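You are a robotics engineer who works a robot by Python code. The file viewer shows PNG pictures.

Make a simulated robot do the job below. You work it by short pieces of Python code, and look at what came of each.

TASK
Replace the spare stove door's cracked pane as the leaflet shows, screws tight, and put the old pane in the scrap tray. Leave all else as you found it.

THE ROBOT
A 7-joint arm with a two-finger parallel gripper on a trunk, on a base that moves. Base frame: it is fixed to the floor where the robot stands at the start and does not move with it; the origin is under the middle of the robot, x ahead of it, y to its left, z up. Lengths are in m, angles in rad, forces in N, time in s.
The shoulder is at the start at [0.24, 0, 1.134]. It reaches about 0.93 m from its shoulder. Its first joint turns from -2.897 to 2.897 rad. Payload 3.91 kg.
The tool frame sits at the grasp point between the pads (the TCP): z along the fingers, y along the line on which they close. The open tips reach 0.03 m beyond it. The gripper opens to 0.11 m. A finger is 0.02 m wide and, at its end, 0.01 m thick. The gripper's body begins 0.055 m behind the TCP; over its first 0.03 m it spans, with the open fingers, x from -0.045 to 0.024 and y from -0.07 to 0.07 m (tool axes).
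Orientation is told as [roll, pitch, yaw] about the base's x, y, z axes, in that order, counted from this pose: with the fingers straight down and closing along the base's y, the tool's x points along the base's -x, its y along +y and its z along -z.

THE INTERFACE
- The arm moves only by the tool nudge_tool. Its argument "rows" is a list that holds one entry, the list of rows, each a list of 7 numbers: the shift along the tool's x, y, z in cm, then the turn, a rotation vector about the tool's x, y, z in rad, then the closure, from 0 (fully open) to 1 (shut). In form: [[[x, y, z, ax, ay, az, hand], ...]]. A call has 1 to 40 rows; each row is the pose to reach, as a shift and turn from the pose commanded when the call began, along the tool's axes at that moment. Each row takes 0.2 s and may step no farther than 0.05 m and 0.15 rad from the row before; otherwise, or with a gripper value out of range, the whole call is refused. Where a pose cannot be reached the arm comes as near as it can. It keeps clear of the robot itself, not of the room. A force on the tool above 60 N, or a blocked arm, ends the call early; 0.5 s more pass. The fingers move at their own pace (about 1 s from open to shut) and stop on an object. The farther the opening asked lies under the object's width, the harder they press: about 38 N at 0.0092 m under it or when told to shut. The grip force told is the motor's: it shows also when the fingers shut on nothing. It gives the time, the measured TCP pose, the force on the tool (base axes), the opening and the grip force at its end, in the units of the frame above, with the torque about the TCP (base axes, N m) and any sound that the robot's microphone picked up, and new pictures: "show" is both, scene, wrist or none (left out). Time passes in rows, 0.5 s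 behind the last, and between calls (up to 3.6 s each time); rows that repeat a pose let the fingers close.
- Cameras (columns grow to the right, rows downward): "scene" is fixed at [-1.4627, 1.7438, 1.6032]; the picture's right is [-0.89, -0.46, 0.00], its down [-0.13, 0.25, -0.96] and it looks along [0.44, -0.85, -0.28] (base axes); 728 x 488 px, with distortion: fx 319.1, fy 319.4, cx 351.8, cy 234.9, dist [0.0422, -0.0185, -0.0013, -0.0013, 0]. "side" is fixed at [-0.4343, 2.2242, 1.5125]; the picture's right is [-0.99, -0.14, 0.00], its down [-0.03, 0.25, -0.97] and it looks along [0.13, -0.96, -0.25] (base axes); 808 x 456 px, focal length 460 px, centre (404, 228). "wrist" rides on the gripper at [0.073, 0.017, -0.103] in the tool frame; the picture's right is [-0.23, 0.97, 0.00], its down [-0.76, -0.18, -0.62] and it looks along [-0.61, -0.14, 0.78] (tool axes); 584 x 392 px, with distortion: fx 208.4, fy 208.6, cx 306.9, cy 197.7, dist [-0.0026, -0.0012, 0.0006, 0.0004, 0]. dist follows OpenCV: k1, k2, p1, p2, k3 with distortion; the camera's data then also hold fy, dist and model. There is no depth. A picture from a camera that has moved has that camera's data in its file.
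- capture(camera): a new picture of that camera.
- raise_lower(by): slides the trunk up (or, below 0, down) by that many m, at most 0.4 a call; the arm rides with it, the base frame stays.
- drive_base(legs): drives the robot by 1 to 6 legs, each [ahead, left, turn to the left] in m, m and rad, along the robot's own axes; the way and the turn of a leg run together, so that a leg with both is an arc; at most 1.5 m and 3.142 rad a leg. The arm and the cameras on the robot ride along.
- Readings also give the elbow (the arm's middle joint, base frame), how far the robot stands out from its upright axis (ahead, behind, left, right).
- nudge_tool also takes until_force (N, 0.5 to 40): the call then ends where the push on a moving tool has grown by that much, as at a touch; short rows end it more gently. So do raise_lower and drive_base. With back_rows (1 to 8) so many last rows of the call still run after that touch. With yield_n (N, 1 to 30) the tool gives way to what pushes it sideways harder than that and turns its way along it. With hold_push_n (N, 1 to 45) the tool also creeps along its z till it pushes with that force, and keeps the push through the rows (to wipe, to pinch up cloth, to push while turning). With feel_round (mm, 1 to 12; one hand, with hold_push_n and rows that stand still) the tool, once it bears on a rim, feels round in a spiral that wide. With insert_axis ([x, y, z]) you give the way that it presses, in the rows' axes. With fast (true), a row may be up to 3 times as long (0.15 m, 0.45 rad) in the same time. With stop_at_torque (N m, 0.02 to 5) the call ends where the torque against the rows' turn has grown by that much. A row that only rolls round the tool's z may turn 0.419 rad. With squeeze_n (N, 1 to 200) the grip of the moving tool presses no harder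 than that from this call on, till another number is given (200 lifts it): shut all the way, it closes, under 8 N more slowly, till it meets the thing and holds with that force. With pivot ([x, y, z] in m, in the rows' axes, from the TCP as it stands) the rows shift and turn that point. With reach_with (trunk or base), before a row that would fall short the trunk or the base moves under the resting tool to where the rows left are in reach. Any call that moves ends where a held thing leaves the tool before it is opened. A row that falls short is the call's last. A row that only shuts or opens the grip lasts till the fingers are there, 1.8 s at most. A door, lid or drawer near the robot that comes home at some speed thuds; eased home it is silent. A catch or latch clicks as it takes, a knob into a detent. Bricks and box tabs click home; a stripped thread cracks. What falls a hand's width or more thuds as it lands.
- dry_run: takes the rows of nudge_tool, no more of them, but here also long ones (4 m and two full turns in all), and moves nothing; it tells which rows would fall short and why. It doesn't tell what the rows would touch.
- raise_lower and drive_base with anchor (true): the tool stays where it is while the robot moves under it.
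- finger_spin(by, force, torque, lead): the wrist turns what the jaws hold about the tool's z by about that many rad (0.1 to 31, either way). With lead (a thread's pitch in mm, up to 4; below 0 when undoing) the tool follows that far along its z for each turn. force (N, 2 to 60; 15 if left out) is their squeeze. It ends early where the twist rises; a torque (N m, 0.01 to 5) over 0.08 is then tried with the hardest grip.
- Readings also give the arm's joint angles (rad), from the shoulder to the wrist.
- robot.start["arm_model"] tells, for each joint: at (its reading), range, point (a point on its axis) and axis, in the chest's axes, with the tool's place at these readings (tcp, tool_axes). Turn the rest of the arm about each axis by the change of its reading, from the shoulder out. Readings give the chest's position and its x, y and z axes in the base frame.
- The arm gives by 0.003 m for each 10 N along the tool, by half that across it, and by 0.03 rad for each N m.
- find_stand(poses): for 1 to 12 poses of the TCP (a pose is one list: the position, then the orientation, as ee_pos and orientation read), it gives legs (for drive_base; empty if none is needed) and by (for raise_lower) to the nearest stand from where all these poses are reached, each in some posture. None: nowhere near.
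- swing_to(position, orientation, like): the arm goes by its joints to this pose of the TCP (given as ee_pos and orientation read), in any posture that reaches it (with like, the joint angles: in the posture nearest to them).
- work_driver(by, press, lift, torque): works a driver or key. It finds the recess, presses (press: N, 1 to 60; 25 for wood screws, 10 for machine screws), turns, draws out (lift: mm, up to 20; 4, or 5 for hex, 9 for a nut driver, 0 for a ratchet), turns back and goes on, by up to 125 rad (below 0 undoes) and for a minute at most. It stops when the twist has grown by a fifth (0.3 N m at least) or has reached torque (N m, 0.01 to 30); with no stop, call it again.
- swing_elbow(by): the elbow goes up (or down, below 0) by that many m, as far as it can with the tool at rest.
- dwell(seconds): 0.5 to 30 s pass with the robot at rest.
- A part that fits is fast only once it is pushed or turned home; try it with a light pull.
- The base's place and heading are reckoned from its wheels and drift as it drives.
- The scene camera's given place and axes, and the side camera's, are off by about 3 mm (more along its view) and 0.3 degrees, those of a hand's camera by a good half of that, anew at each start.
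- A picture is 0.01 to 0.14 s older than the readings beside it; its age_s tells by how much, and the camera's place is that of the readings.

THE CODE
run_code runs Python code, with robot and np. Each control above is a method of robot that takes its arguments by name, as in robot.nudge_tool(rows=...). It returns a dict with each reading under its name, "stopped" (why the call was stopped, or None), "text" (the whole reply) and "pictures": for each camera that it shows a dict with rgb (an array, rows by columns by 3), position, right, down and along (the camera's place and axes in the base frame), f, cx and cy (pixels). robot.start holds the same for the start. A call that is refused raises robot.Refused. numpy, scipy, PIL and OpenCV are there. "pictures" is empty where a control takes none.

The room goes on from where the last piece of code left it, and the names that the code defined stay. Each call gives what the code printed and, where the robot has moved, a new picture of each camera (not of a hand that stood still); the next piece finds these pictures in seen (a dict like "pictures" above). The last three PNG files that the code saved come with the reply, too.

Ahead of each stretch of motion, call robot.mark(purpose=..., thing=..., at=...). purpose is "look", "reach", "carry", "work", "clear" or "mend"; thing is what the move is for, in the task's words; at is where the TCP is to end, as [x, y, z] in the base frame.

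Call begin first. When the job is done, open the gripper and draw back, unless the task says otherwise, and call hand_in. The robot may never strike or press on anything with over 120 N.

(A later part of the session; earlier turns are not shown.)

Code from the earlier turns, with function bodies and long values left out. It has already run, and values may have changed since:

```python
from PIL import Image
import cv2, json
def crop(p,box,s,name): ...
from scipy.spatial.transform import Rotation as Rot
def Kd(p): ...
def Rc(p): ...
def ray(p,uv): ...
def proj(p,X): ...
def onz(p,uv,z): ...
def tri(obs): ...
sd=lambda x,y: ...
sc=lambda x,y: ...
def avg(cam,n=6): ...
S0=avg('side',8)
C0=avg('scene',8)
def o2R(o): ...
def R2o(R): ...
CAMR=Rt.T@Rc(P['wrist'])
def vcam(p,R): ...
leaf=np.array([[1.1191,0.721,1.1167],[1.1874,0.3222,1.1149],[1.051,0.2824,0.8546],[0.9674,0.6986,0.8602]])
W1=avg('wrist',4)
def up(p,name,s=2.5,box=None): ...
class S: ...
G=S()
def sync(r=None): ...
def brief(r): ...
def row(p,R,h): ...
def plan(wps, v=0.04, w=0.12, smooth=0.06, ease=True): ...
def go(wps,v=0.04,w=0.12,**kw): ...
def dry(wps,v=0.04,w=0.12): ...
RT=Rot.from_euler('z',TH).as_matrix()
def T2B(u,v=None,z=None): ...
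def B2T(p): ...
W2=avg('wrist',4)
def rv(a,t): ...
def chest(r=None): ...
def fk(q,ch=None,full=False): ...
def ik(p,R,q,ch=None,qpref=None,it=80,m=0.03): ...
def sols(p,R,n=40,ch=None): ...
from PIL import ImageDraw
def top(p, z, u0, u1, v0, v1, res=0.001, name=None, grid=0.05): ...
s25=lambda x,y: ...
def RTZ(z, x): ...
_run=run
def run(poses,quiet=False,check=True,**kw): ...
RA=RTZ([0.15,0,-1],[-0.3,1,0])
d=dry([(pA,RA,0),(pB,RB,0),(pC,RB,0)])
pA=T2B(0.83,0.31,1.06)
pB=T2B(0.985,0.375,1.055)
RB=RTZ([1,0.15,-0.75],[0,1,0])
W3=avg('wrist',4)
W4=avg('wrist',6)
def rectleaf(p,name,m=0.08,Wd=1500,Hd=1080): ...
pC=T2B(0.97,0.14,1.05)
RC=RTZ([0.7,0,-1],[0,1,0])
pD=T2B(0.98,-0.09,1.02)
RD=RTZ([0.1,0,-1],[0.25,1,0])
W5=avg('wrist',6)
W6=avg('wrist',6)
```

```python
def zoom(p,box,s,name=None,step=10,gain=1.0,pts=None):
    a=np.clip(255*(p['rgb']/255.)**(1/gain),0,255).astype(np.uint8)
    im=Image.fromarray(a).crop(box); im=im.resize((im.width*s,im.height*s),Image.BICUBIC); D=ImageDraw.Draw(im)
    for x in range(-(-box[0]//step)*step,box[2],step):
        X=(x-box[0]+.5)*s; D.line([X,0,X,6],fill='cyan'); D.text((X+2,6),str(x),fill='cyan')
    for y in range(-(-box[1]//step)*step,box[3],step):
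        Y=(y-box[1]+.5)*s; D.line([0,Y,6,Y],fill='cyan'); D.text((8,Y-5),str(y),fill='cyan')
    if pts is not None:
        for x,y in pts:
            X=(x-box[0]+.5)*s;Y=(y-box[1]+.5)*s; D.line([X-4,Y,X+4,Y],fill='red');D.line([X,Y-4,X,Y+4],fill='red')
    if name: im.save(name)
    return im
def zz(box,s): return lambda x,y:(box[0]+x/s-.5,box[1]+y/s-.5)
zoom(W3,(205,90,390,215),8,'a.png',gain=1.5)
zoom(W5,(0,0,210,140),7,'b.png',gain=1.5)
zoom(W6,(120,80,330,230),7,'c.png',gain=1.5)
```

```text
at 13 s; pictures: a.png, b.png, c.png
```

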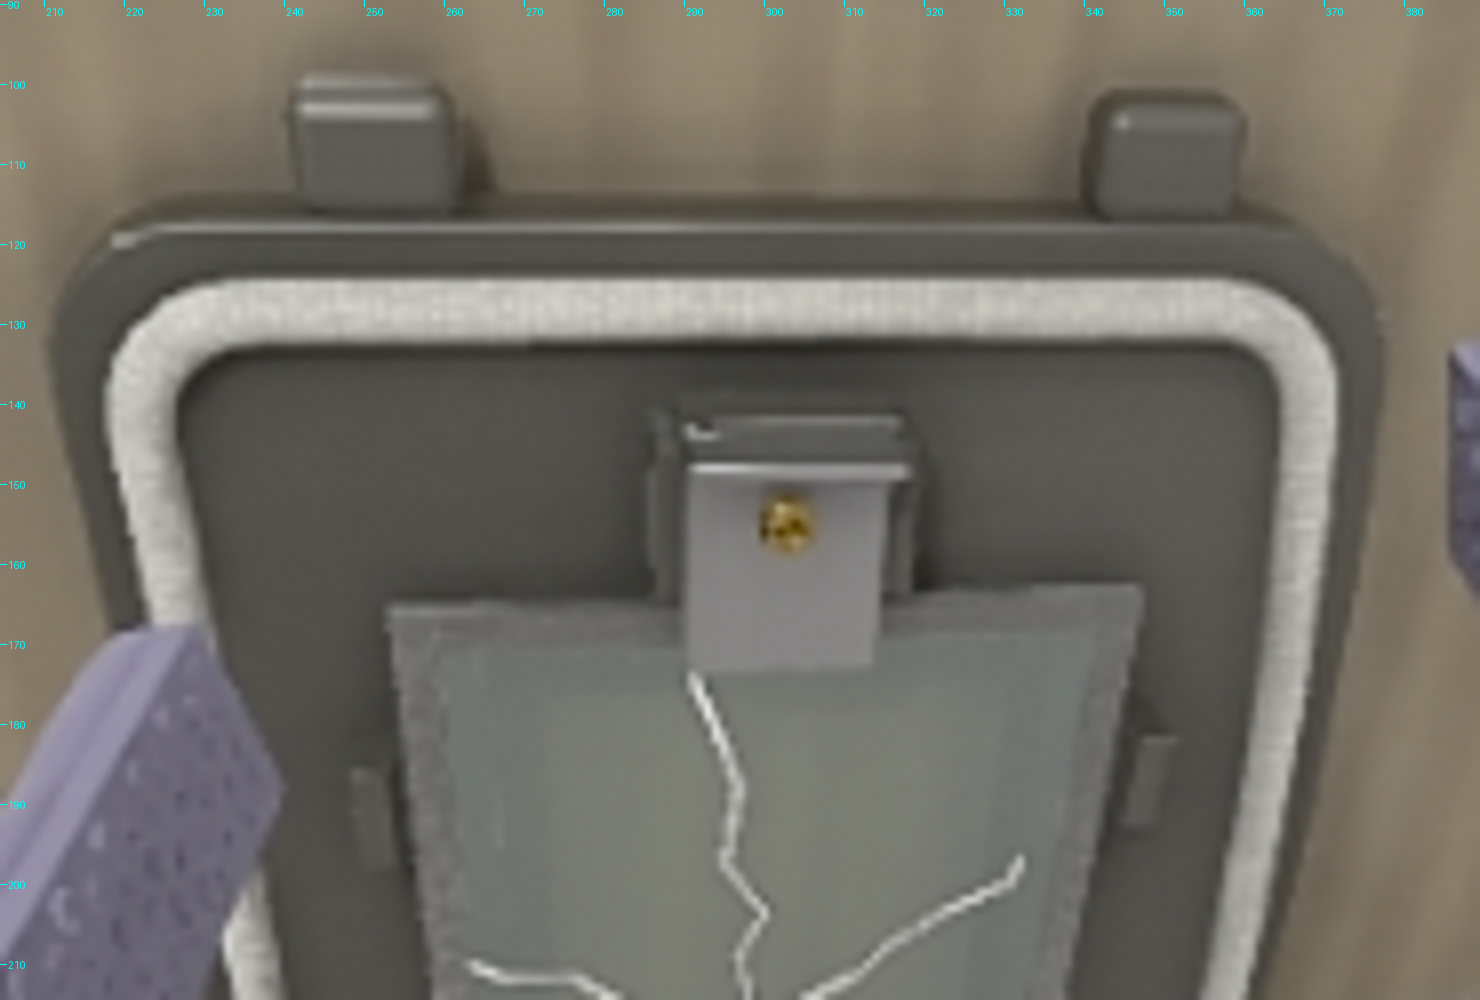

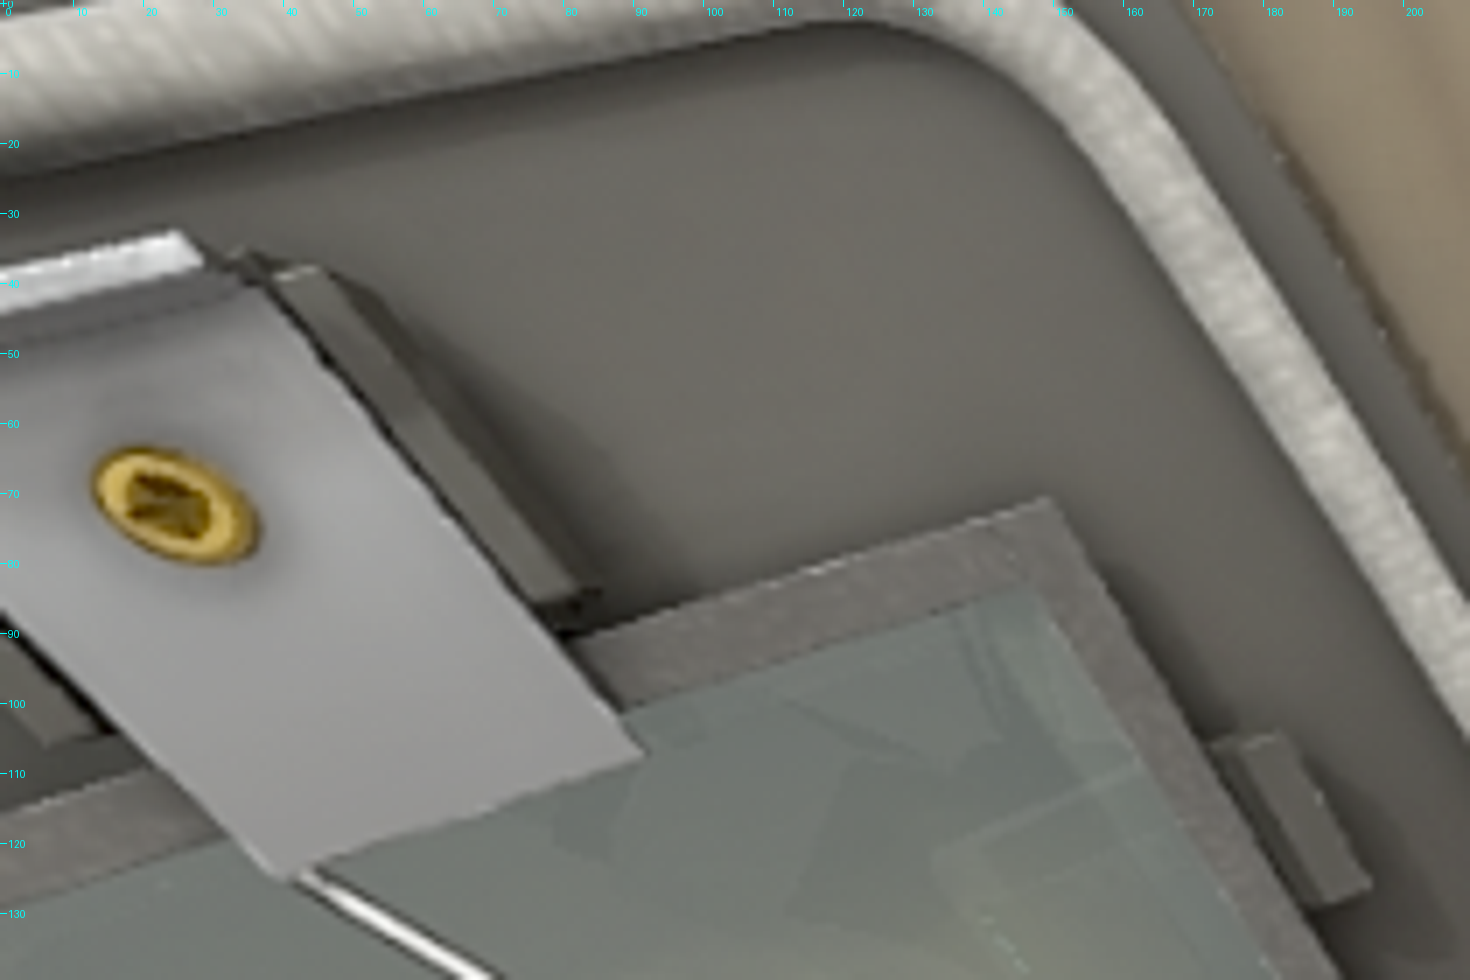

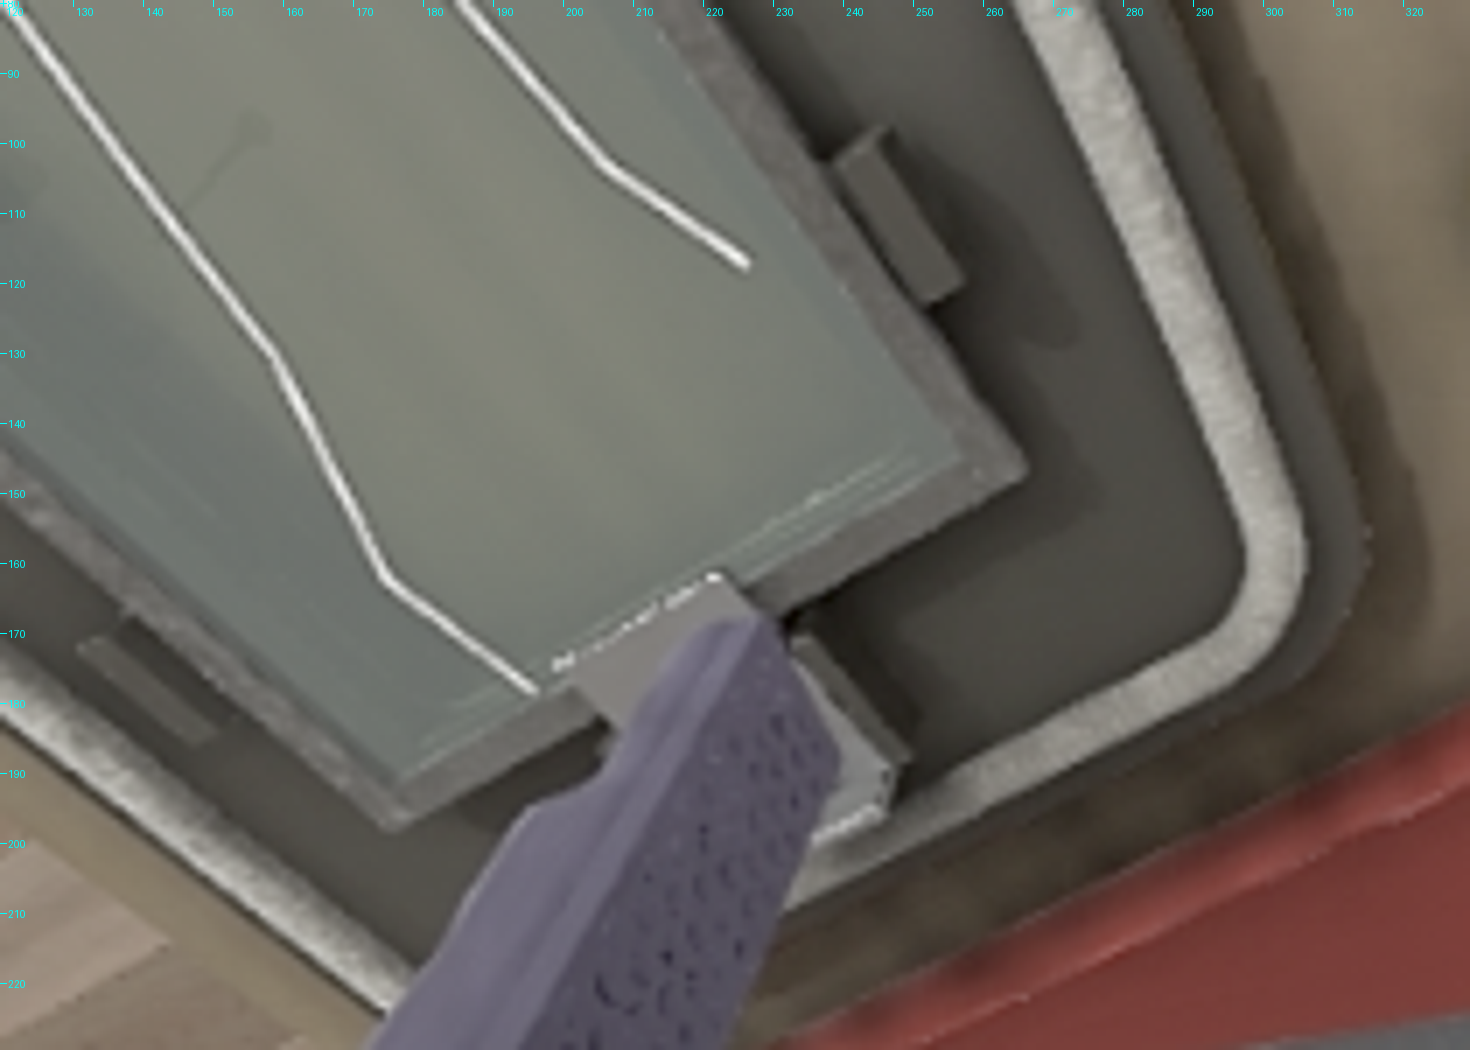

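```python
z3=zz((205,90),8); z5=zz((0,0),7); z6=zz((120,80),7)
F={
'screwL':[(W3,z3(787,525)),(W5,z5(169,505))],
'paneFL':[(W3,z3(1143,586)),(W5,z5(1049,497))],
'paneNL':[(W3,z3(386,605)),(W2,s25(431,465)),(W1,s25(386,545))],
'paneNR':[(W6,z6(393,831)),(W2,s25(102,542)),(W1,s25(91,607))],
'paneFR':[(W6,z6(1030,471)),(W2,s25(253,641))],
'clipL_in_far':[(W3,z3(873,664)),(W5,z5(646,755))],
'clipL_in_near':[(W3,z3(686,672)),(W5,z5(280,883))],
'tabL_top_far_in':[(W3,z3(909,478)),(W5,z5(203,261))],
'tabL_top_far_out':[(W3,z3(910,464)),(W5,z5(180,230))],
'lugFL_a':[(W3,z3(1175,736)),(W5,z5(1277,732))],
'lugFL_b':[(W3,z3(1155,826)),(W5,z5(1372,885))],
'crack_c':[(W3,s25(750,549)),(W5,s25(379,519)),(W2,s25(366,561)),(W1,s25(330,624))],
'crack_e1':[(W3,z3(1023,857)),(W5,s25(440,364))],
'crack_e2':[(W3,z3(468,962)),(W5,s25(150,553)),(W2,s25(337,498))],
'crack_k':[(W3,z3(766,912)),(W5,s25(317,451))],
'crack_e3':[(W6,s25(152,224)),(W5,s25(309,672)),(W2,s25(260,517))],
'crack_e4':[(W6,z6(750,266)),(W5,s25(573,601))],
'drv_tip':[(W6,s25(1265,34)),(W5,s25(924,466))],
'drv_neck':[(W6,s25(1043,167)),(W5,s25(855,526))],
'newNR':[(W3,s25(482,119)),(W2,s25(580,357)),(W1,s25(510,457))],
'newFR':[(W3,s25(1134,150)),(W4,s25(578,376))],
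'tabcorner':[(W1,s25(727,340)),(W2,s25(836,209))],
'leafx':[(W3,s25(1161,181)),(W4,s25(626,377))],
'leafy':[(W5,s25(697,91)),(W4,s25(692,549))],
}
for n,o in F.items():
    X,e=tri(o); print(n,B2T(X),e)
print(W6.keys())
for w in (W1,W2,W3,W4,W5,W6): print(B2T(w['position']))
```

```text
screwL [0.8564 0.24   0.8817] [0.001, 0.001]
paneFL [0.9326 0.2206 0.8729] [0.001, 0.001]
paneNL [0.7817 0.2222 0.8778] [0.0009, 0.0019, 0.001]
paneNR [ 0.786  -0.0996  0.8794] [0.0008, 0.001, 0.0004]
paneFR [ 0.9355 -0.0986  0.8789] [0.0013, 0.0013]
clipL_in_far [0.8761 0.207  0.8786] [0.001, 0.001]
clipL_in_near [0.838  0.206  0.8786] [0.0012, 0.0012]
tabL_top_far_in [0.8758 0.2554 0.8942] [0.0008, 0.0008]
tabL_top_far_out [0.8759 0.2579 0.8937] [0.0008, 0.0008]
lugFL_a [0.9434 0.1874 0.8801] [0.0015, 0.0015]
lugFL_b [0.9441 0.1635 0.8804] [0.0009, 0.0009]
crack_c [0.858  0.1028 0.8802] [0.0019, 0.0007, 0.0014, 0.0008]
crack_e1 [0.9162 0.1522 0.8756] [0.0011, 0.0011]
crack_e2 [0.7912 0.13   0.878 ] [0.0017, 0.0005, 0.0013]
crack_k [0.8575 0.1393 0.8754] [0.0011, 0.0011]
crack_e3 [0.7935 0.051  0.8793] [0.0003, 0.002, 0.0017]
crack_e4 [ 0.897  -0.0523  0.8139] [0.0035, 0.0035]
drv_tip [ 1.23   -0.1023  0.8546] [0.0012, 0.0012]
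drv_neck [ 1.1292 -0.1038  0.8653] [0.0005, 0.0005]
newNR [0.731  0.3646 0.8688] [0.0006, 0.0008, 0.0002]
newFR [1.0475 0.3702 0.8729] [0.0005, 0.0005]
tabcorner [0.69   0.5436 0.8434] [0.0011, 0.0011]
leafx [1.081  0.3558 0.8632] [0.0003, 0.0003]
leafy [1.0835 0.2191 0.8584] [0.0006, 0.0006]
dict_keys(['position', 'right', 'down', 'along', 'f', 'cx', 'cy', 'fy', 'dist', 'model', 'age_s', 'rgb'])
[0.56   0.6043 1.1917]
[0.6084 0.5178 1.19  ]
[0.811  0.3856 1.1618]
[0.9081 0.4363 1.1361]
[0.9248 0.2134 1.1452]
[ 1.0066 -0.023   1.1285]
at 13 s; pictures: none, as the robot has not moved
```

```python
c=robot.capture(camera='wrist'); print(c.keys()); print(c['text'])
Rt=o2R(G.r['orientation']); print(Rt.T@(W6['position']-np.array(G.r['ee_pos'])), Rot.from_matrix((Rt.T@Rc(W6))@CAMR.T).as_rotvec())
print(fk(G.r['joint angles'])[0],G.r['ee_pos'],G.r['chest position'])
top(W6,0.863,1.0,1.26,-0.16,-0.05,0.0002,None,0.01).rotate(-90,expand=True).save('a.png')
zoom(W2,(20,140,200,270),8,'b.png',gain=1.8)
im=zoom(W4,(335,0,415,130),11,None,gain=1.6).rotate(90,expand=True); im.save('c.png')
```

```text
dict_keys(['stopped', 'text', 'taken', 'pictures'])
taken
[ 0.0731  0.018  -0.1033] [0.0042 0.0009 0.0001]
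[0.9823 0.0977 1.0202] [0.9815, 0.0983, 1.0216] [0.2879, 0.1539, 1.1332]
at 13 s; pictures: a.png, b.png, c.png
```

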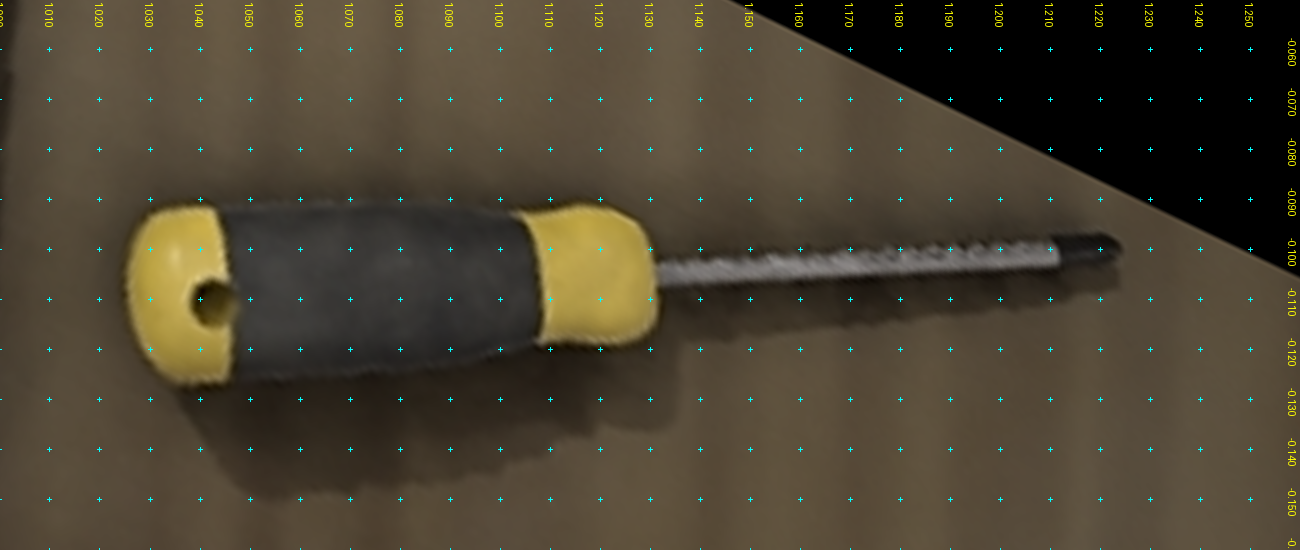

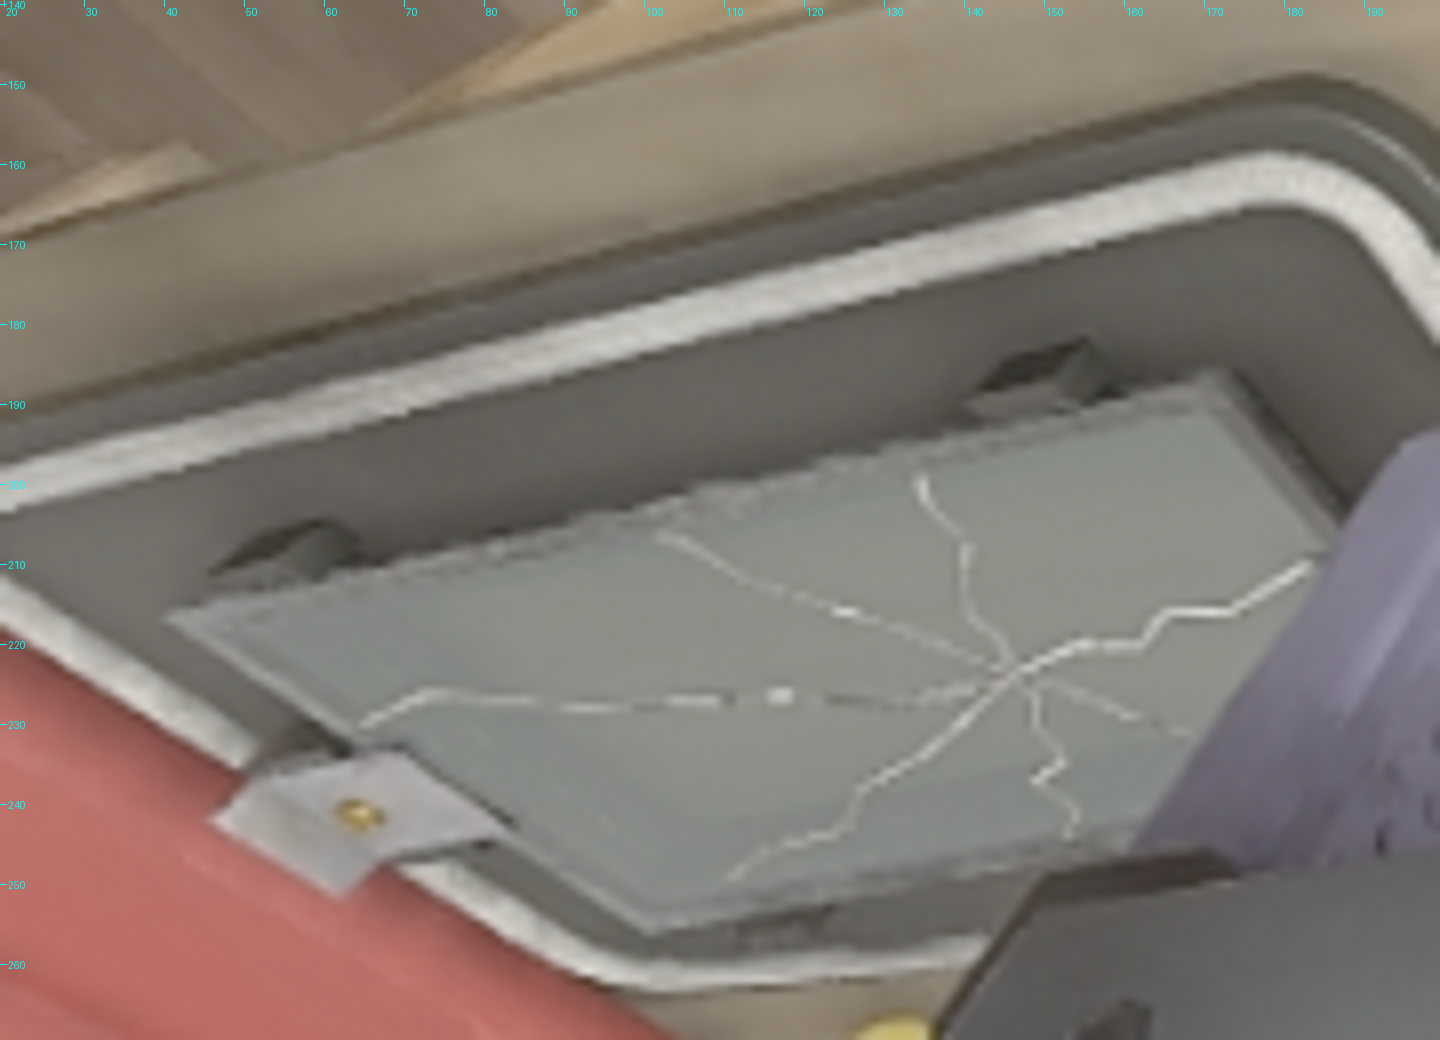

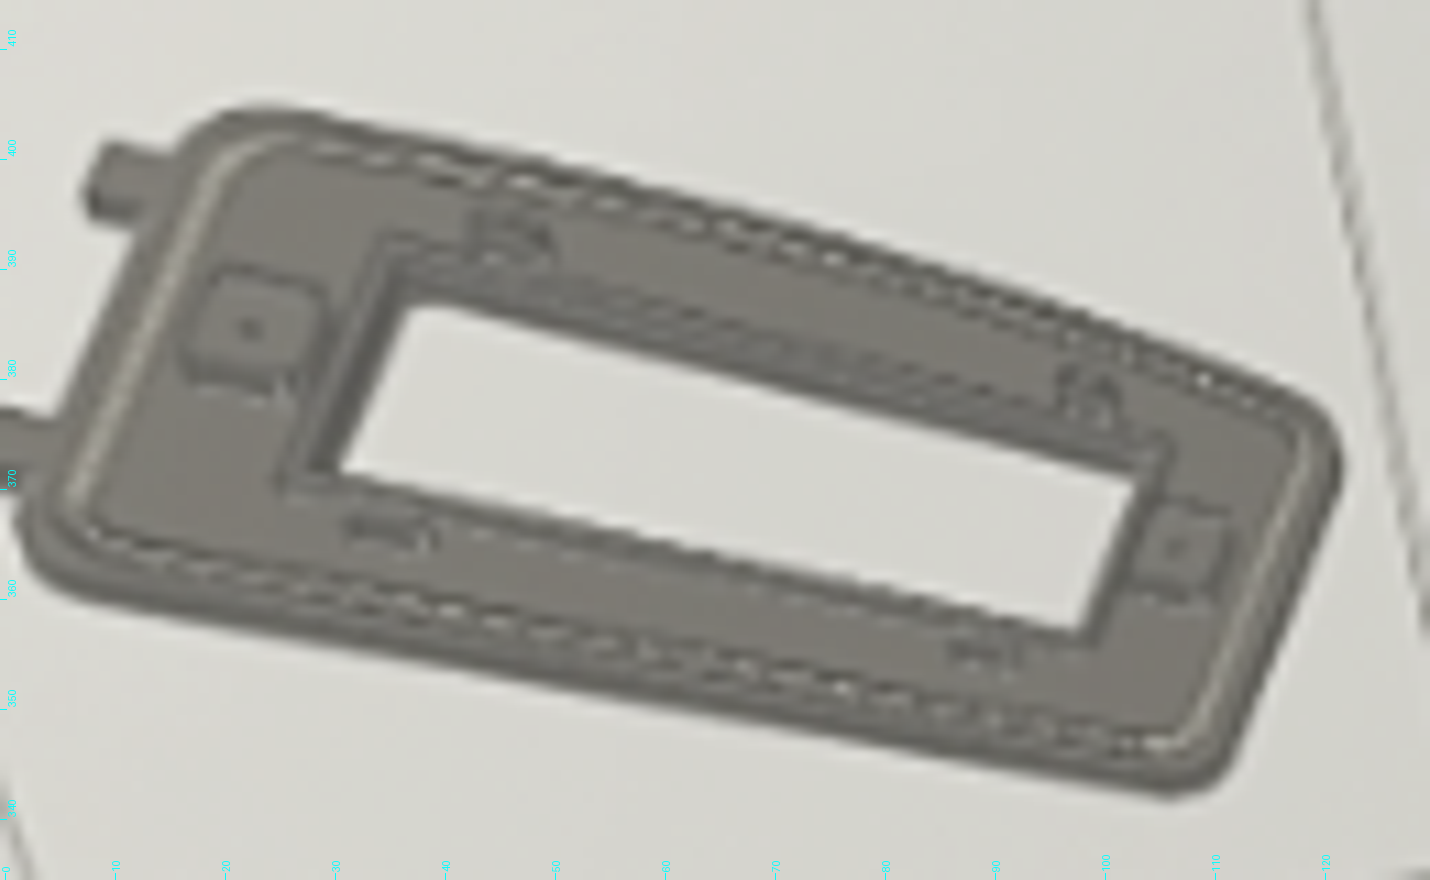

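```python
from scipy.optimize import least_squares
z2=zz((20,140),8)
F.pop('crack_e4',None)
F['paneNL']=[(W3,z3(386,605)),(W2,z2(1212,378))]
F['paneNR']=[(W6,z6(393,831)),(W2,z2(163,620))]
F['paneFR']=[(W6,z6(1030,471)),(W2,z2(648,936))]
F['crack_c']=[(W3,s25(750,549)),(W5,s25(379,519)),(W2,z2(1016,671)),(W1,s25(330,624))]
F['crack_e2']=[(W3,z3(468,962)),(W5,s25(150,553)),(W2,z2(920,478))]
F['crack_e3']=[(W6,s25(152,224)),(W5,s25(309,672)),(W2,z2(655,537))]
F['crack_e4']=[(W6,z6(750,266)),(W2,z2(730,880))]
F['crack_e5']=[(W6,z6(538,692)),(W2,z2(362,726))]
F['crack_k5']=[(W6,z6(387,578)),(W2,z2(425,694))]
F['crack_k']=[(W3,z3(766,912)),(W5,s25(317,451)),(W2,z2(1140,645))]
def corr(p,x):
    q=dict(p); M=Rc(p); q['position']=p['position']+M@x[:3]; M=M@Rot.from_rotvec(x[3:6]).as_matrix()
    q['right'],q['down'],q['along']=M.T; return q
def BA(F,sp=0.0003,sr=0.0007,show=True):
    names=list(F); views=[]
    for n in names:
        for p,uv in F[n]:
            if not any(p is v for v in views): views.append(p)
    idx=lambda p:[i for i,v in enumerate(views) if v is p][0]
    ob=[[] for v in views]
    for j,n in enumerate(names):
        for p,uv in F[n]: ob[idx(p)].append((j,uv[0],uv[1]))
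    ob=[np.array(o) for o in ob]; nv=len(views)
    X0=np.array([tri(F[n])[0] for n in names])
    def res(x):
        he=x[:6]; pv=x[6:6+6*nv].reshape(-1,6); X=x[6+6*nv:].reshape(-1,3); out=[]
        for i,v in enumerate(views):
            out.append((proj(corr(v,he+pv[i]),X[ob[i][:,0].astype(int)])-ob[i][:,1:]).ravel()/0.35)
        out.append(he/np.r_[[0.0018]*3,[0.003]*3]); out.append((pv/np.r_[[sp]*3,[sr]*3]).ravel())
        return np.concatenate(out)
    s=least_squares(res,np.r_[np.zeros(6+6*nv),X0.ravel()],loss='soft_l1',f_scale=2,x_scale=1e-3)
    X=s.x[6+6*nv:].reshape(-1,3); no=sum(len(o) for o in ob)*2
    print('he',s.x[:6]*1000,'rms px',0.35*np.sqrt(np.mean(s.fun[:no]**2)),'cost',s.cost)
    if show:
        print(s.x[6:6+6*nv].reshape(-1,6)*1000)
        for n,x in zip(names,X): print(n,B2T(x))
    return s.x[:6],dict(zip(names,X))
BA(F,1e-5,1e-5,False)
HE,XF=BA(F,0.0006,0.002)
w=corr(W2,HE)
for t,b in [((1040,393),(1092,338)),((267,561),(328,519))]:
    X=onz(w,z2(*t),0.880); print(B2T(X),[ (z,B2T(onz(w,z2(*b),z))[:2]) for z in (0.856,0.86,0.864)])
print('block',B2T(onz(corr(W6,HE),s25(1190,468),0.868)),B2T(onz(corr(W1,HE),s25(236,792),0.868)))
```

```text
he [-0.6814 -1.4398  3.8702 -2.2025  2.8395  6.5675] rms px 0.2479646094879725 cost 30.43666927644235
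he [ 1.006  -0.4737  0.8176 -0.4255  0.7573  1.6842] rms px 0.16756891259975312 cost 15.989614782115371
[[-0.0089  0.2982  0.0195 -1.2477 -0.3439 -0.3103]
 [ 0.0046 -0.7438 -0.2572  2.2378 -0.0639  1.9   ]
 [ 0.2974  0.0407  0.0644 -0.5162  0.9521  0.4073]
 [-0.0212  0.2874  0.1497 -1.0425 -0.0314 -0.6566]
 [-0.2278 -0.2019  0.      1.2315 -0.2504 -0.3815]
 [ 0.0683  0.1711  0.1082 -0.6139  0.0955 -0.0636]]
screwL [0.8583 0.2404 0.8824]
paneFL [0.9342 0.221  0.874 ]
paneNL [0.7831 0.2219 0.8783]
paneNR [ 0.7871 -0.1005  0.8779]
paneFR [ 0.9372 -0.0992  0.8779]
clipL_in_far [0.8779 0.2075 0.8794]
clipL_in_near [0.8398 0.2065 0.8792]
tabL_top_far_in [0.8778 0.2558 0.8949]
tabL_top_far_out [0.8778 0.2583 0.8945]
lugFL_a [0.9447 0.1878 0.8811]
lugFL_b [0.9455 0.1642 0.8815]
crack_c [0.8595 0.102  0.8771]
crack_e1 [0.9177 0.153  0.8765]
crack_e2 [0.7932 0.1304 0.8768]
crack_k [0.8593 0.14   0.8757]
crack_e3 [0.7941 0.0502 0.8777]
drv_tip [ 1.2341 -0.1044  0.8517]
drv_neck [ 1.1319 -0.1058  0.8623]
newNR [0.7322 0.3643 0.8655]
newFR [1.0501 0.369  0.8712]
tabcorner [0.6902 0.5452 0.8431]
leafx [1.0836 0.3546 0.8618]
leafy [1.084  0.2199 0.861 ]
crack_e4 [ 0.9179 -0.0485  0.8784]
crack_e5 [ 0.8336 -0.0906  0.8778]
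crack_k5 [ 0.8275 -0.0607  0.8776]
[0.7759 0.1795 0.88  ] [(0.856, array([0.7772, 0.1776])), (0.86, array([0.7752, 0.1817])), (0.864, array([0.7732, 0.1858]))]
[ 0.7754 -0.0497  0.88  ] [(0.856, array([ 0.78  , -0.0624])), (0.86, array([ 0.7779, -0.0554])), (0.864, array([ 0.7759, -0.0484]))]
block [ 1.1892 -0.3212  0.868 ] [ 1.171  -0.3413  0.868 ]
at 13 s; pictures: none, as the robot has not moved
```

```python
d2r=np.pi/180
def Rp(az,pitch,cam):
    # tool z heads to azimuth az (table frame), pitched down; cam: 'top','left','right' or roll angle
    z=np.array([np.cos(az)*np.cos(pitch),np.sin(az)*np.cos(pitch),-np.sin(pitch)]); l=np.array([-np.sin(az),np.cos(az),0]); upv=np.cross(z,l)
    a={'top':0,'left':np.pi/2,'right':-np.pi/2}.get(cam,cam)
    return RTZ(z,np.cos(a)*upv+np.sin(a)*l)
def Rd(az): return RTZ([0,0,-1],[np.cos(az),np.sin(az),0])   # fingers down, camera toward azimuth az
def emu(keys,sh):
    sh0=B2T(fk(G.r['joint angles'],full=True)[2][1]); dl=T2B(sh[0]-sh0[0],sh[1]-sh0[1],sh[2] if len(sh)>2 else 0)
    try: return robot.dry_run(rows=[[row(T2B(*p)-dl,R,0.5) for p,R in keys]])['text']
    except robot.Refused as e: return 'REF '+str(e)
seqA=[((1.03,-0.108,0.95),Rp(0,50*d2r,'top')),((1.047,-0.108,0.879),Rp(0,50*d2r,'top')),((1.0,-0.1,0.96),Rp(0,50*d2r,'top')),((0.69,0.338,0.96),Rp(0,50*d2r,'top')),((0.69,0.338,0.879),Rp(0,50*d2r,'top')),((0.696,0.338,0.863),Rp(0,2*d2r,'top')),((0.70,0.338,0.98),Rp(0,10*d2r,'top')),((0.858,0.24,1.08),Rd(0)),((0.858,0.24,1.05),Rd(0)),((0.86,-0.12,1.08),Rd(0))]
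seqB=[((1.18,-0.33,0.90),Rd(np.pi/2)),((0.86,-0.12,0.95),Rd(np.pi/2)),((0.86,-0.135,0.91),Rd(0)),((0.858,0.257,0.91),Rd(0)),((0.858,0.24,0.91),Rd(-np.pi/2)),((1.18,-0.36,0.90),Rd(-np.pi/2))]
def seqC(c): return [((0.80,0.06,1.0),Rp(0,45*d2r,'top')),((0.78,0.06,0.93),Rp(0,18*d2r,c)),((0.82,0.06,1.02),Rp(0,45*d2r,c)),((0.92,-0.24,1.02),Rp(-np.pi/2,45*d2r,c)),((0.92,-0.24,0.92),Rp(-np.pi/2,35*d2r,c)),((0.9,0.06,1.0),Rp(0,60*d2r,c)),((0.89,0.37,0.93),Rp(np.pi/2,20*d2r,c)),((0.89,0.37,1.02),Rp(np.pi/2,45*d2r,c)),((0.82,0.06,1.02),Rp(0,45*d2r,c)),((0.78,0.06,0.93),Rp(0,18*d2r,c))]
print(B2T(fk(G.r['joint angles'],full=True)[2][1]))
for sh in [(0.411,0.097),(0.51,-0.20),(0.50,-0.26),(0.40,-0.15)]:
    print(sh)
    for s in (seqA,seqB,seqC('left'),seqC('right')): print('   ',emu(s,sh))
```

```text
[0.4118 0.0965 1.1332]
(0.411, 0.097)
    would fall short: row 4, 5, 8 (row 4: joint 4 at its end (1 is at the shoulder); short by 0.183 m and 0.0 rad; another posture of the arm reaches the last pose; with reach_with the robot looks for a place from which the rows are in reach)
    would fall short: row 1, 2, 6 (row 1: the arm is stretched; short by 0.174 m and 0.122 rad; no clear posture reaches the last pose from here; it does with the base 0.3 m ahead and 0.0 to the left; with reach_with the robot looks for a place from which the rows are in reach)
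    would fall short: row 1, 2, 3, 7, 8, 9, 10 (row 1: joint 4 at its end (1 is at the shoulder); short by 0.019 m and 0.122 rad; the last pose is in reach with the trunk moved by -0.35 m; with reach_with the robot looks for a place from which the rows are in reach)
    would fall short: row 1, 2, 3, 4, 9, 10 (row 1: joint 4 at its end (1 is at the shoulder); short by 0.019 m and 0.122 rad; the last pose is in reach with the trunk moved by -0.35 m; with reach_with the robot looks for a place from which the rows are in reach)
(0.51, -0.2)
    would fall short: row 4, 5, 6, 7, 8 (row 4: the arm would meet the robot's body; short by 0.282 m and 0.0 rad; another posture of the arm reaches the last pose; with reach_with the robot looks for a place from which the rows are in reach)
    every row is in reach
    would fall short: row 1, 7, 8, 9 (row 1: the arm would meet the robot's body; short by 0.083 m and 0.244 rad; the last pose is in reach with the trunk moved by -0.05 m; with reach_with the robot looks for a place from which the rows are in reach)
    would fall short: row 1, 2, 4, 9 (row 1: the arm would meet the robot's body; short by 0.083 m and 0.244 rad; another posture of the arm reaches the last pose; with reach_with the robot looks for a place from which the rows are in reach)
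(0.5, -0.26)
    would fall short: row 4, 5, 6, 7, 8 (row 4: the arm would meet the robot's body; short by 0.268 m and 0.0 rad; another posture of the arm reaches the last pose; with reach_with the robot looks for a place from which the rows are in reach)
    every row is in reach
    would fall short: row 1, 7, 8, 9 (row 1: the arm would meet the robot's body; short by 0.071 m and 0.175 rad; another posture of the arm reaches the last pose; with reach_with the robot looks for a place from which the rows are in reach)
    would fall short: row 1, 4, 9 (row 1: the arm would meet the robot's body; short by 0.071 m and 0.175 rad; another posture of the arm reaches the last pose; with reach_with the robot looks for a place from which the rows are in reach)
(0.4, -0.15)
    would fall short: row 5 (row 5: the arm would meet the robot's body; short by 0.049 m and 0.0 rad; another posture of the arm reaches the last pose; with reach_with the robot looks for a place from which the rows are in reach)
    would fall short: row 1, 2, 6 (row 1: the arm is stretched; short by 0.087 m and 0.087 rad; no clear posture reaches the last pose from here; it does with the base 0.2 m ahead and 0.0 to the left; with reach_with the robot looks for a place from which the rows are in reach)
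    would fall short: row 2, 7, 8, 10 (row 2: the arm would meet the robot's body; short by 0.015 m and 0.332 rad; another posture of the arm reaches the last pose; with reach_with the robot looks for a place from which the rows are in reach)
    would fall short: row 2, 3, 4, 10 (row 2: the arm would meet the robot's body; short by 0.02 m and 0.471 rad; another posture of the arm reaches the last pose; with reach_with the robot looks for a place from which the rows are in reach)
at 13 s; pictures: scene, wrist, side
```

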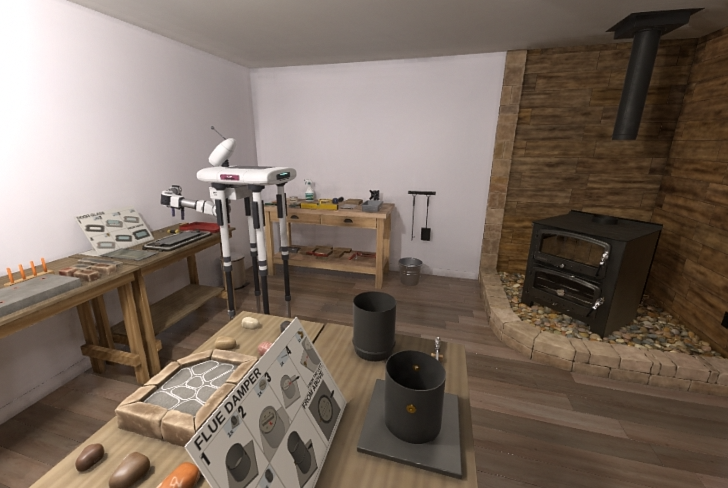

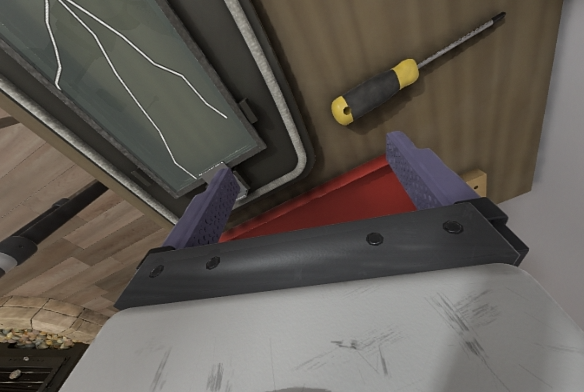

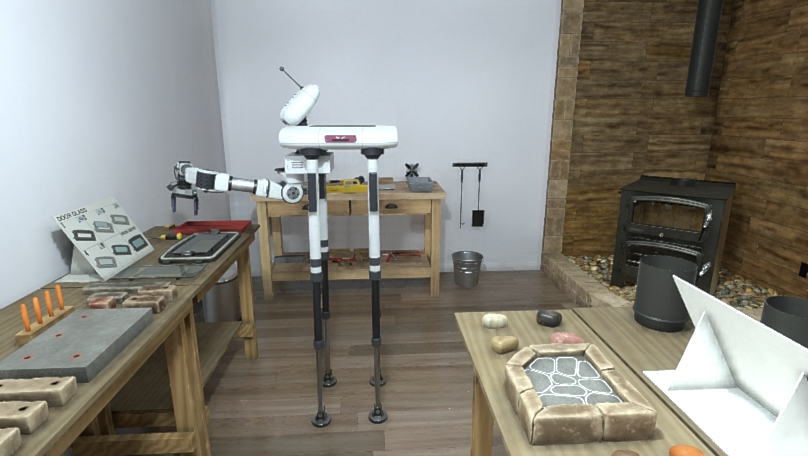

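```python
import time
def emu(keys,sh):
    s0=fk(G.r['joint angles'],full=True)[2][1]; s1=T2B(sh[0],sh[1],s0[2]); Q=Rot.from_euler('z',-sh[2]).as_matrix()
    try: return robot.dry_run(rows=[[row(s0+Q@(T2B(*p)-s1),Q@R,0.5) for p,R in keys]])['text']
    except robot.Refused as e: return 'REF '+str(e)
t0=time.time()
for sh in [(0.49,-0.22,0.5),(0.49,-0.22,0.8),(0.48,-0.28,0.6),(0.42,-0.15,0.4),(0.33,0.1,0.0),(0.35,0.1,0.4)]:
    print(sh)
    for s in (seqA,seqB,seqC('left'),seqC('right')): print('   ',emu(s,sh)[:150])
print(time.time()-t0)
```

```text
(0.49, -0.22, 0.5)
    every row is in reach
    would fall short: row 5, 6 (row 5: joint 2, 3, 7 at its end (1 is at the shoulder); short by 0.006 m and 1.239 rad; another posture of the arm reaches
    would fall short: row 7, 8, 10 (row 7: joint 5, 7 at its end (1 is at the shoulder); short by 0.059 m and 0.314 rad; another posture of the arm reache
    would fall short: row 3, 9 (row 3: the arm would meet the robot's body; short by 0.043 m and 0.297 rad; another posture of the arm reaches the last po
(0.49, -0.22, 0.8)
    every row is in reach
    would fall short: row 5, 6 (row 5: joint 2, 3, 7 at its end (1 is at the shoulder); short by 0.005 m and 1.239 rad; another posture of the arm reaches
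    would fall short: row 7, 8 (row 7: joint 5, 7 at its end (1 is at the shoulder); short by 0.058 m and 0.314 rad; another posture of the arm reaches th
    every row is in reach
(0.48, -0.28, 0.6)
    every row is in reach
    would fall short: row 5, 6 (row 5: joint 3, 7 at its end (1 is at the shoulder); short by 0.005 m and 1.082 rad; another posture of the arm reaches th
    would fall short: row 7, 8 (row 7: joint 5, 7 at its end (1 is at the shoulder); short by 0.044 m and 0.244 rad; another posture of the arm reaches th
    would fall short: row 3, 4, 5, 6, 7, 9 (row 3: the arm would meet the robot's body; short by 0.051 m and 0.314 rad; another posture of the arm reaches
(0.42, -0.15, 0.4)
    every row is in reach
    would fall short: row 1, 2, 5, 6 (row 1: the arm is stretched; short by 0.083 m and 0.052 rad; no clear posture reaches the last pose from here; it do
    would fall short: row 7, 8, 10 (row 7: joint 5, 7 at its end (1 is at the shoulder); short by 0.071 m and 0.384 rad; another posture of the arm reache
    every row is in reach
(0.33, 0.1, 0.0)
    would fall short: row 6, 7, 8 (row 6: the arm would meet the robot's body; short by 0.014 m and 0.698 rad; another posture of the arm reaches the last
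    would fall short: row 1, 2, 6 (row 1: the arm is stretched; short by 0.241 m and 0.175 rad; no clear posture reaches the last pose from here; it does 
    would fall short: row 2, 3, 7, 8, 9, 10 (row 2: joint 5 at its end (1 is at the shoulder); short by 0.026 m and 0.593 rad; another posture of the arm 
    would fall short: row 2, 3, 4, 10 (row 2: joint 2, 5 at its end (1 is at the shoulder); short by 0.018 m and 0.367 rad; another posture of the arm rea
(0.35, 0.1, 0.4)
    would fall short: row 6 (row 6: the arm would meet the robot's body; short by 0.002 m and 0.105 rad; another posture of the arm reaches the last pose;
    would fall short: row 1, 2, 5, 6 (row 1: the arm is stretched; short by 0.289 m and 0.105 rad; no clear posture reaches the last pose from here; it do
    would fall short: row 2, 3, 7, 8, 9, 10 (row 2: joint 4, 5 at its end (1 is at the shoulder); short by 0.027 m and 0.628 rad; another posture of the a
    would fall short: row 2, 3, 4, 5, 6, 7, 9, 10 (row 2: joint 4, 5, 7 at its end (1 is at the shoulder); short by 0.011 m and 0.855 rad; another posture
29.572461128234863
at 13 s; pictures: scene, wrist, side
```

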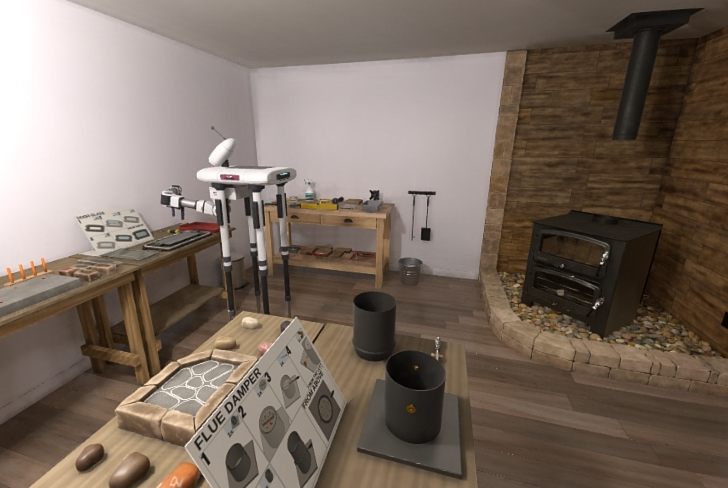

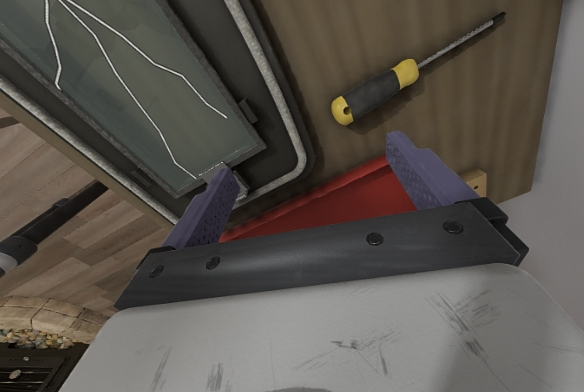

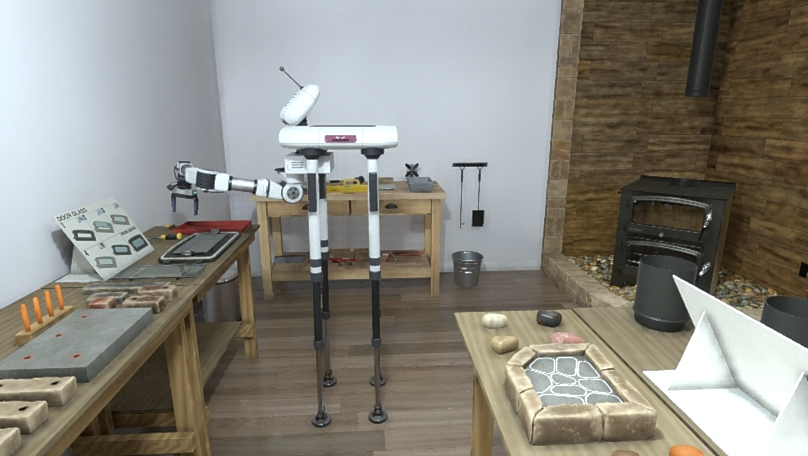

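```python
for uv in [(351,406),(404,410),(365,371),(413,375)]: print(onz(S0,uv,0.0))
print(onz(S0,(341,406),0),onz(S0,(361,406),0))
print('bin',B2T(onz(S0,(222,325),0)),B2T(onz(C0,(237,287),0)),'leg',B2T(onz(S0,(251,358),0)),B2T(onz(C0,(232,312),0)))
print(G.r['robot x, y, heading'],G.r['stands out'])
for sh in [(0.49,-0.22,0.7),(0.48,-0.24,0.75),(0.50,-0.24,0.75)]:
    print(sh)
    for s in (seqA,seqB[:4]+[((1.185,-0.36,0.90),Rd(0))],seqC('right')): print('   ',emu(s,sh)[:150])
```

```text
[0.1257 0.1804 0.    ]
[-0.1545  0.1755  0.    ]
[ 0.1249 -0.1552  0.    ]
[-0.163  -0.1517  0.    ]
[0.1777 0.1875 0.    ] [0.0737 0.1733 0.    ]
bin [ 1.1399 -0.8338  0.    ] [ 1.0953 -0.8586  0.    ] leg [ 0.81   -0.3623  0.    ] [ 0.8009 -0.3658  0.    ]
[0.1519, 0.1319, 0.186] [0.882, 0.34, 0.34, 0.34]
(0.49, -0.22, 0.7)
    every row is in reach
    every row is in reach
    would fall short: row 3 (row 3: the arm would meet the robot's body; short by 0.043 m and 0.279 rad; another posture of the arm reaches the last pose;
(0.48, -0.24, 0.75)
    every row is in reach
    every row is in reach
    would fall short: row 3, 8 (row 3: the arm would meet the robot's body; short by 0.043 m and 0.279 rad; another posture of the arm reaches the last po
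(0.5, -0.24, 0.75)
    every row is in reach
    every row is in reach
    would fall short: row 3, 8 (row 3: the arm would meet the robot's body; short by 0.047 m and 0.297 rad; another posture of the arm reaches the last po
at 13 s; pictures: scene, wrist, side
```

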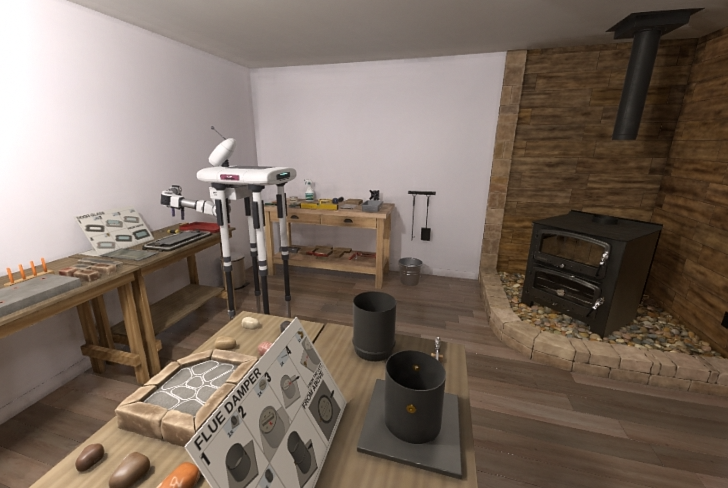

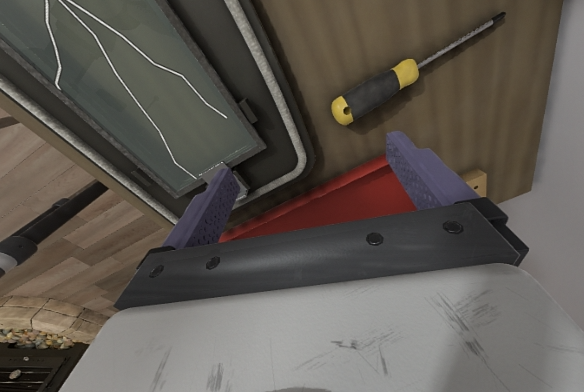

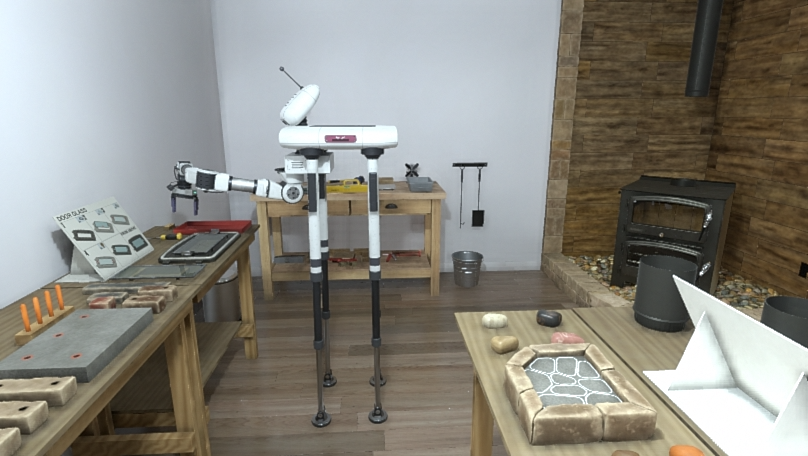

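```python
hd=0.8; shT=np.array([0.495,-0.225]); cT=shT-0.24*np.array([np.cos(hd),np.sin(hd)])
x,y,h=G.r['robot x, y, heading']; D=T2B(cT[0],cT[1],0)[:2]-[x,y]
a=-(h+hd/2); leg=np.array([[np.cos(a),-np.sin(a)],[np.sin(a),np.cos(a)]])@D/(np.sin(hd/2)/(hd/2)); print(leg)
robot.mark(purpose="reach",thing="screwdriver",at=[float(x) for x in G.p])
r=robot.drive_base(legs=[[float(leg[0]),float(leg[1]),hd]],anchor=True); print(r['text']); sync(r)
VIEWS=[]
def look(n=5):
    w=avg('wrist',n); w['r']={k:v for k,v in G.r.items() if k!='pictures'}; w['cmd']=(G.p.copy(),G.R.copy()); VIEWS.append(w); return w
W7=look(); up(W7,'a.png')
print(B2T(fk(G.r['joint angles'],full=True)[2][1]))
```

```text
[-0.0516 -0.5329]
time_s: 23.6
ee_pos: [0.9916, 0.08, 1.0212]
orientation: [0.099, 0.027, -1.653]
force: [0.1, -0.2, -0.2]
ft_torque: [0.01, -0.02, -0.02]
grip_width: 0.1097
gripper_force: 0.0
joint angles: [-0.419, 1.761, 1.48, 1.822, 1.426, 1.527, -1.948]
elbow: [0.6316, 0.2074, 1.2047]
trunk travel left (down, up): [-0.649, 0.033]
robot x, y, heading: [0.3963, -0.3318, 0.957]
stands out: [0.769, 0.34, 0.34, 0.34]
chest position: [0.4735, -0.2144, 1.1337]
chest axes: [[0.5781, 0.816, -0.0002], [-0.816, 0.5781, 0.0004], [0.0004, -0.0001, 1.0]]
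[ 0.4967 -0.2308  1.1337]
at 24 s; pictures: scene, wrist, side, a.png
```

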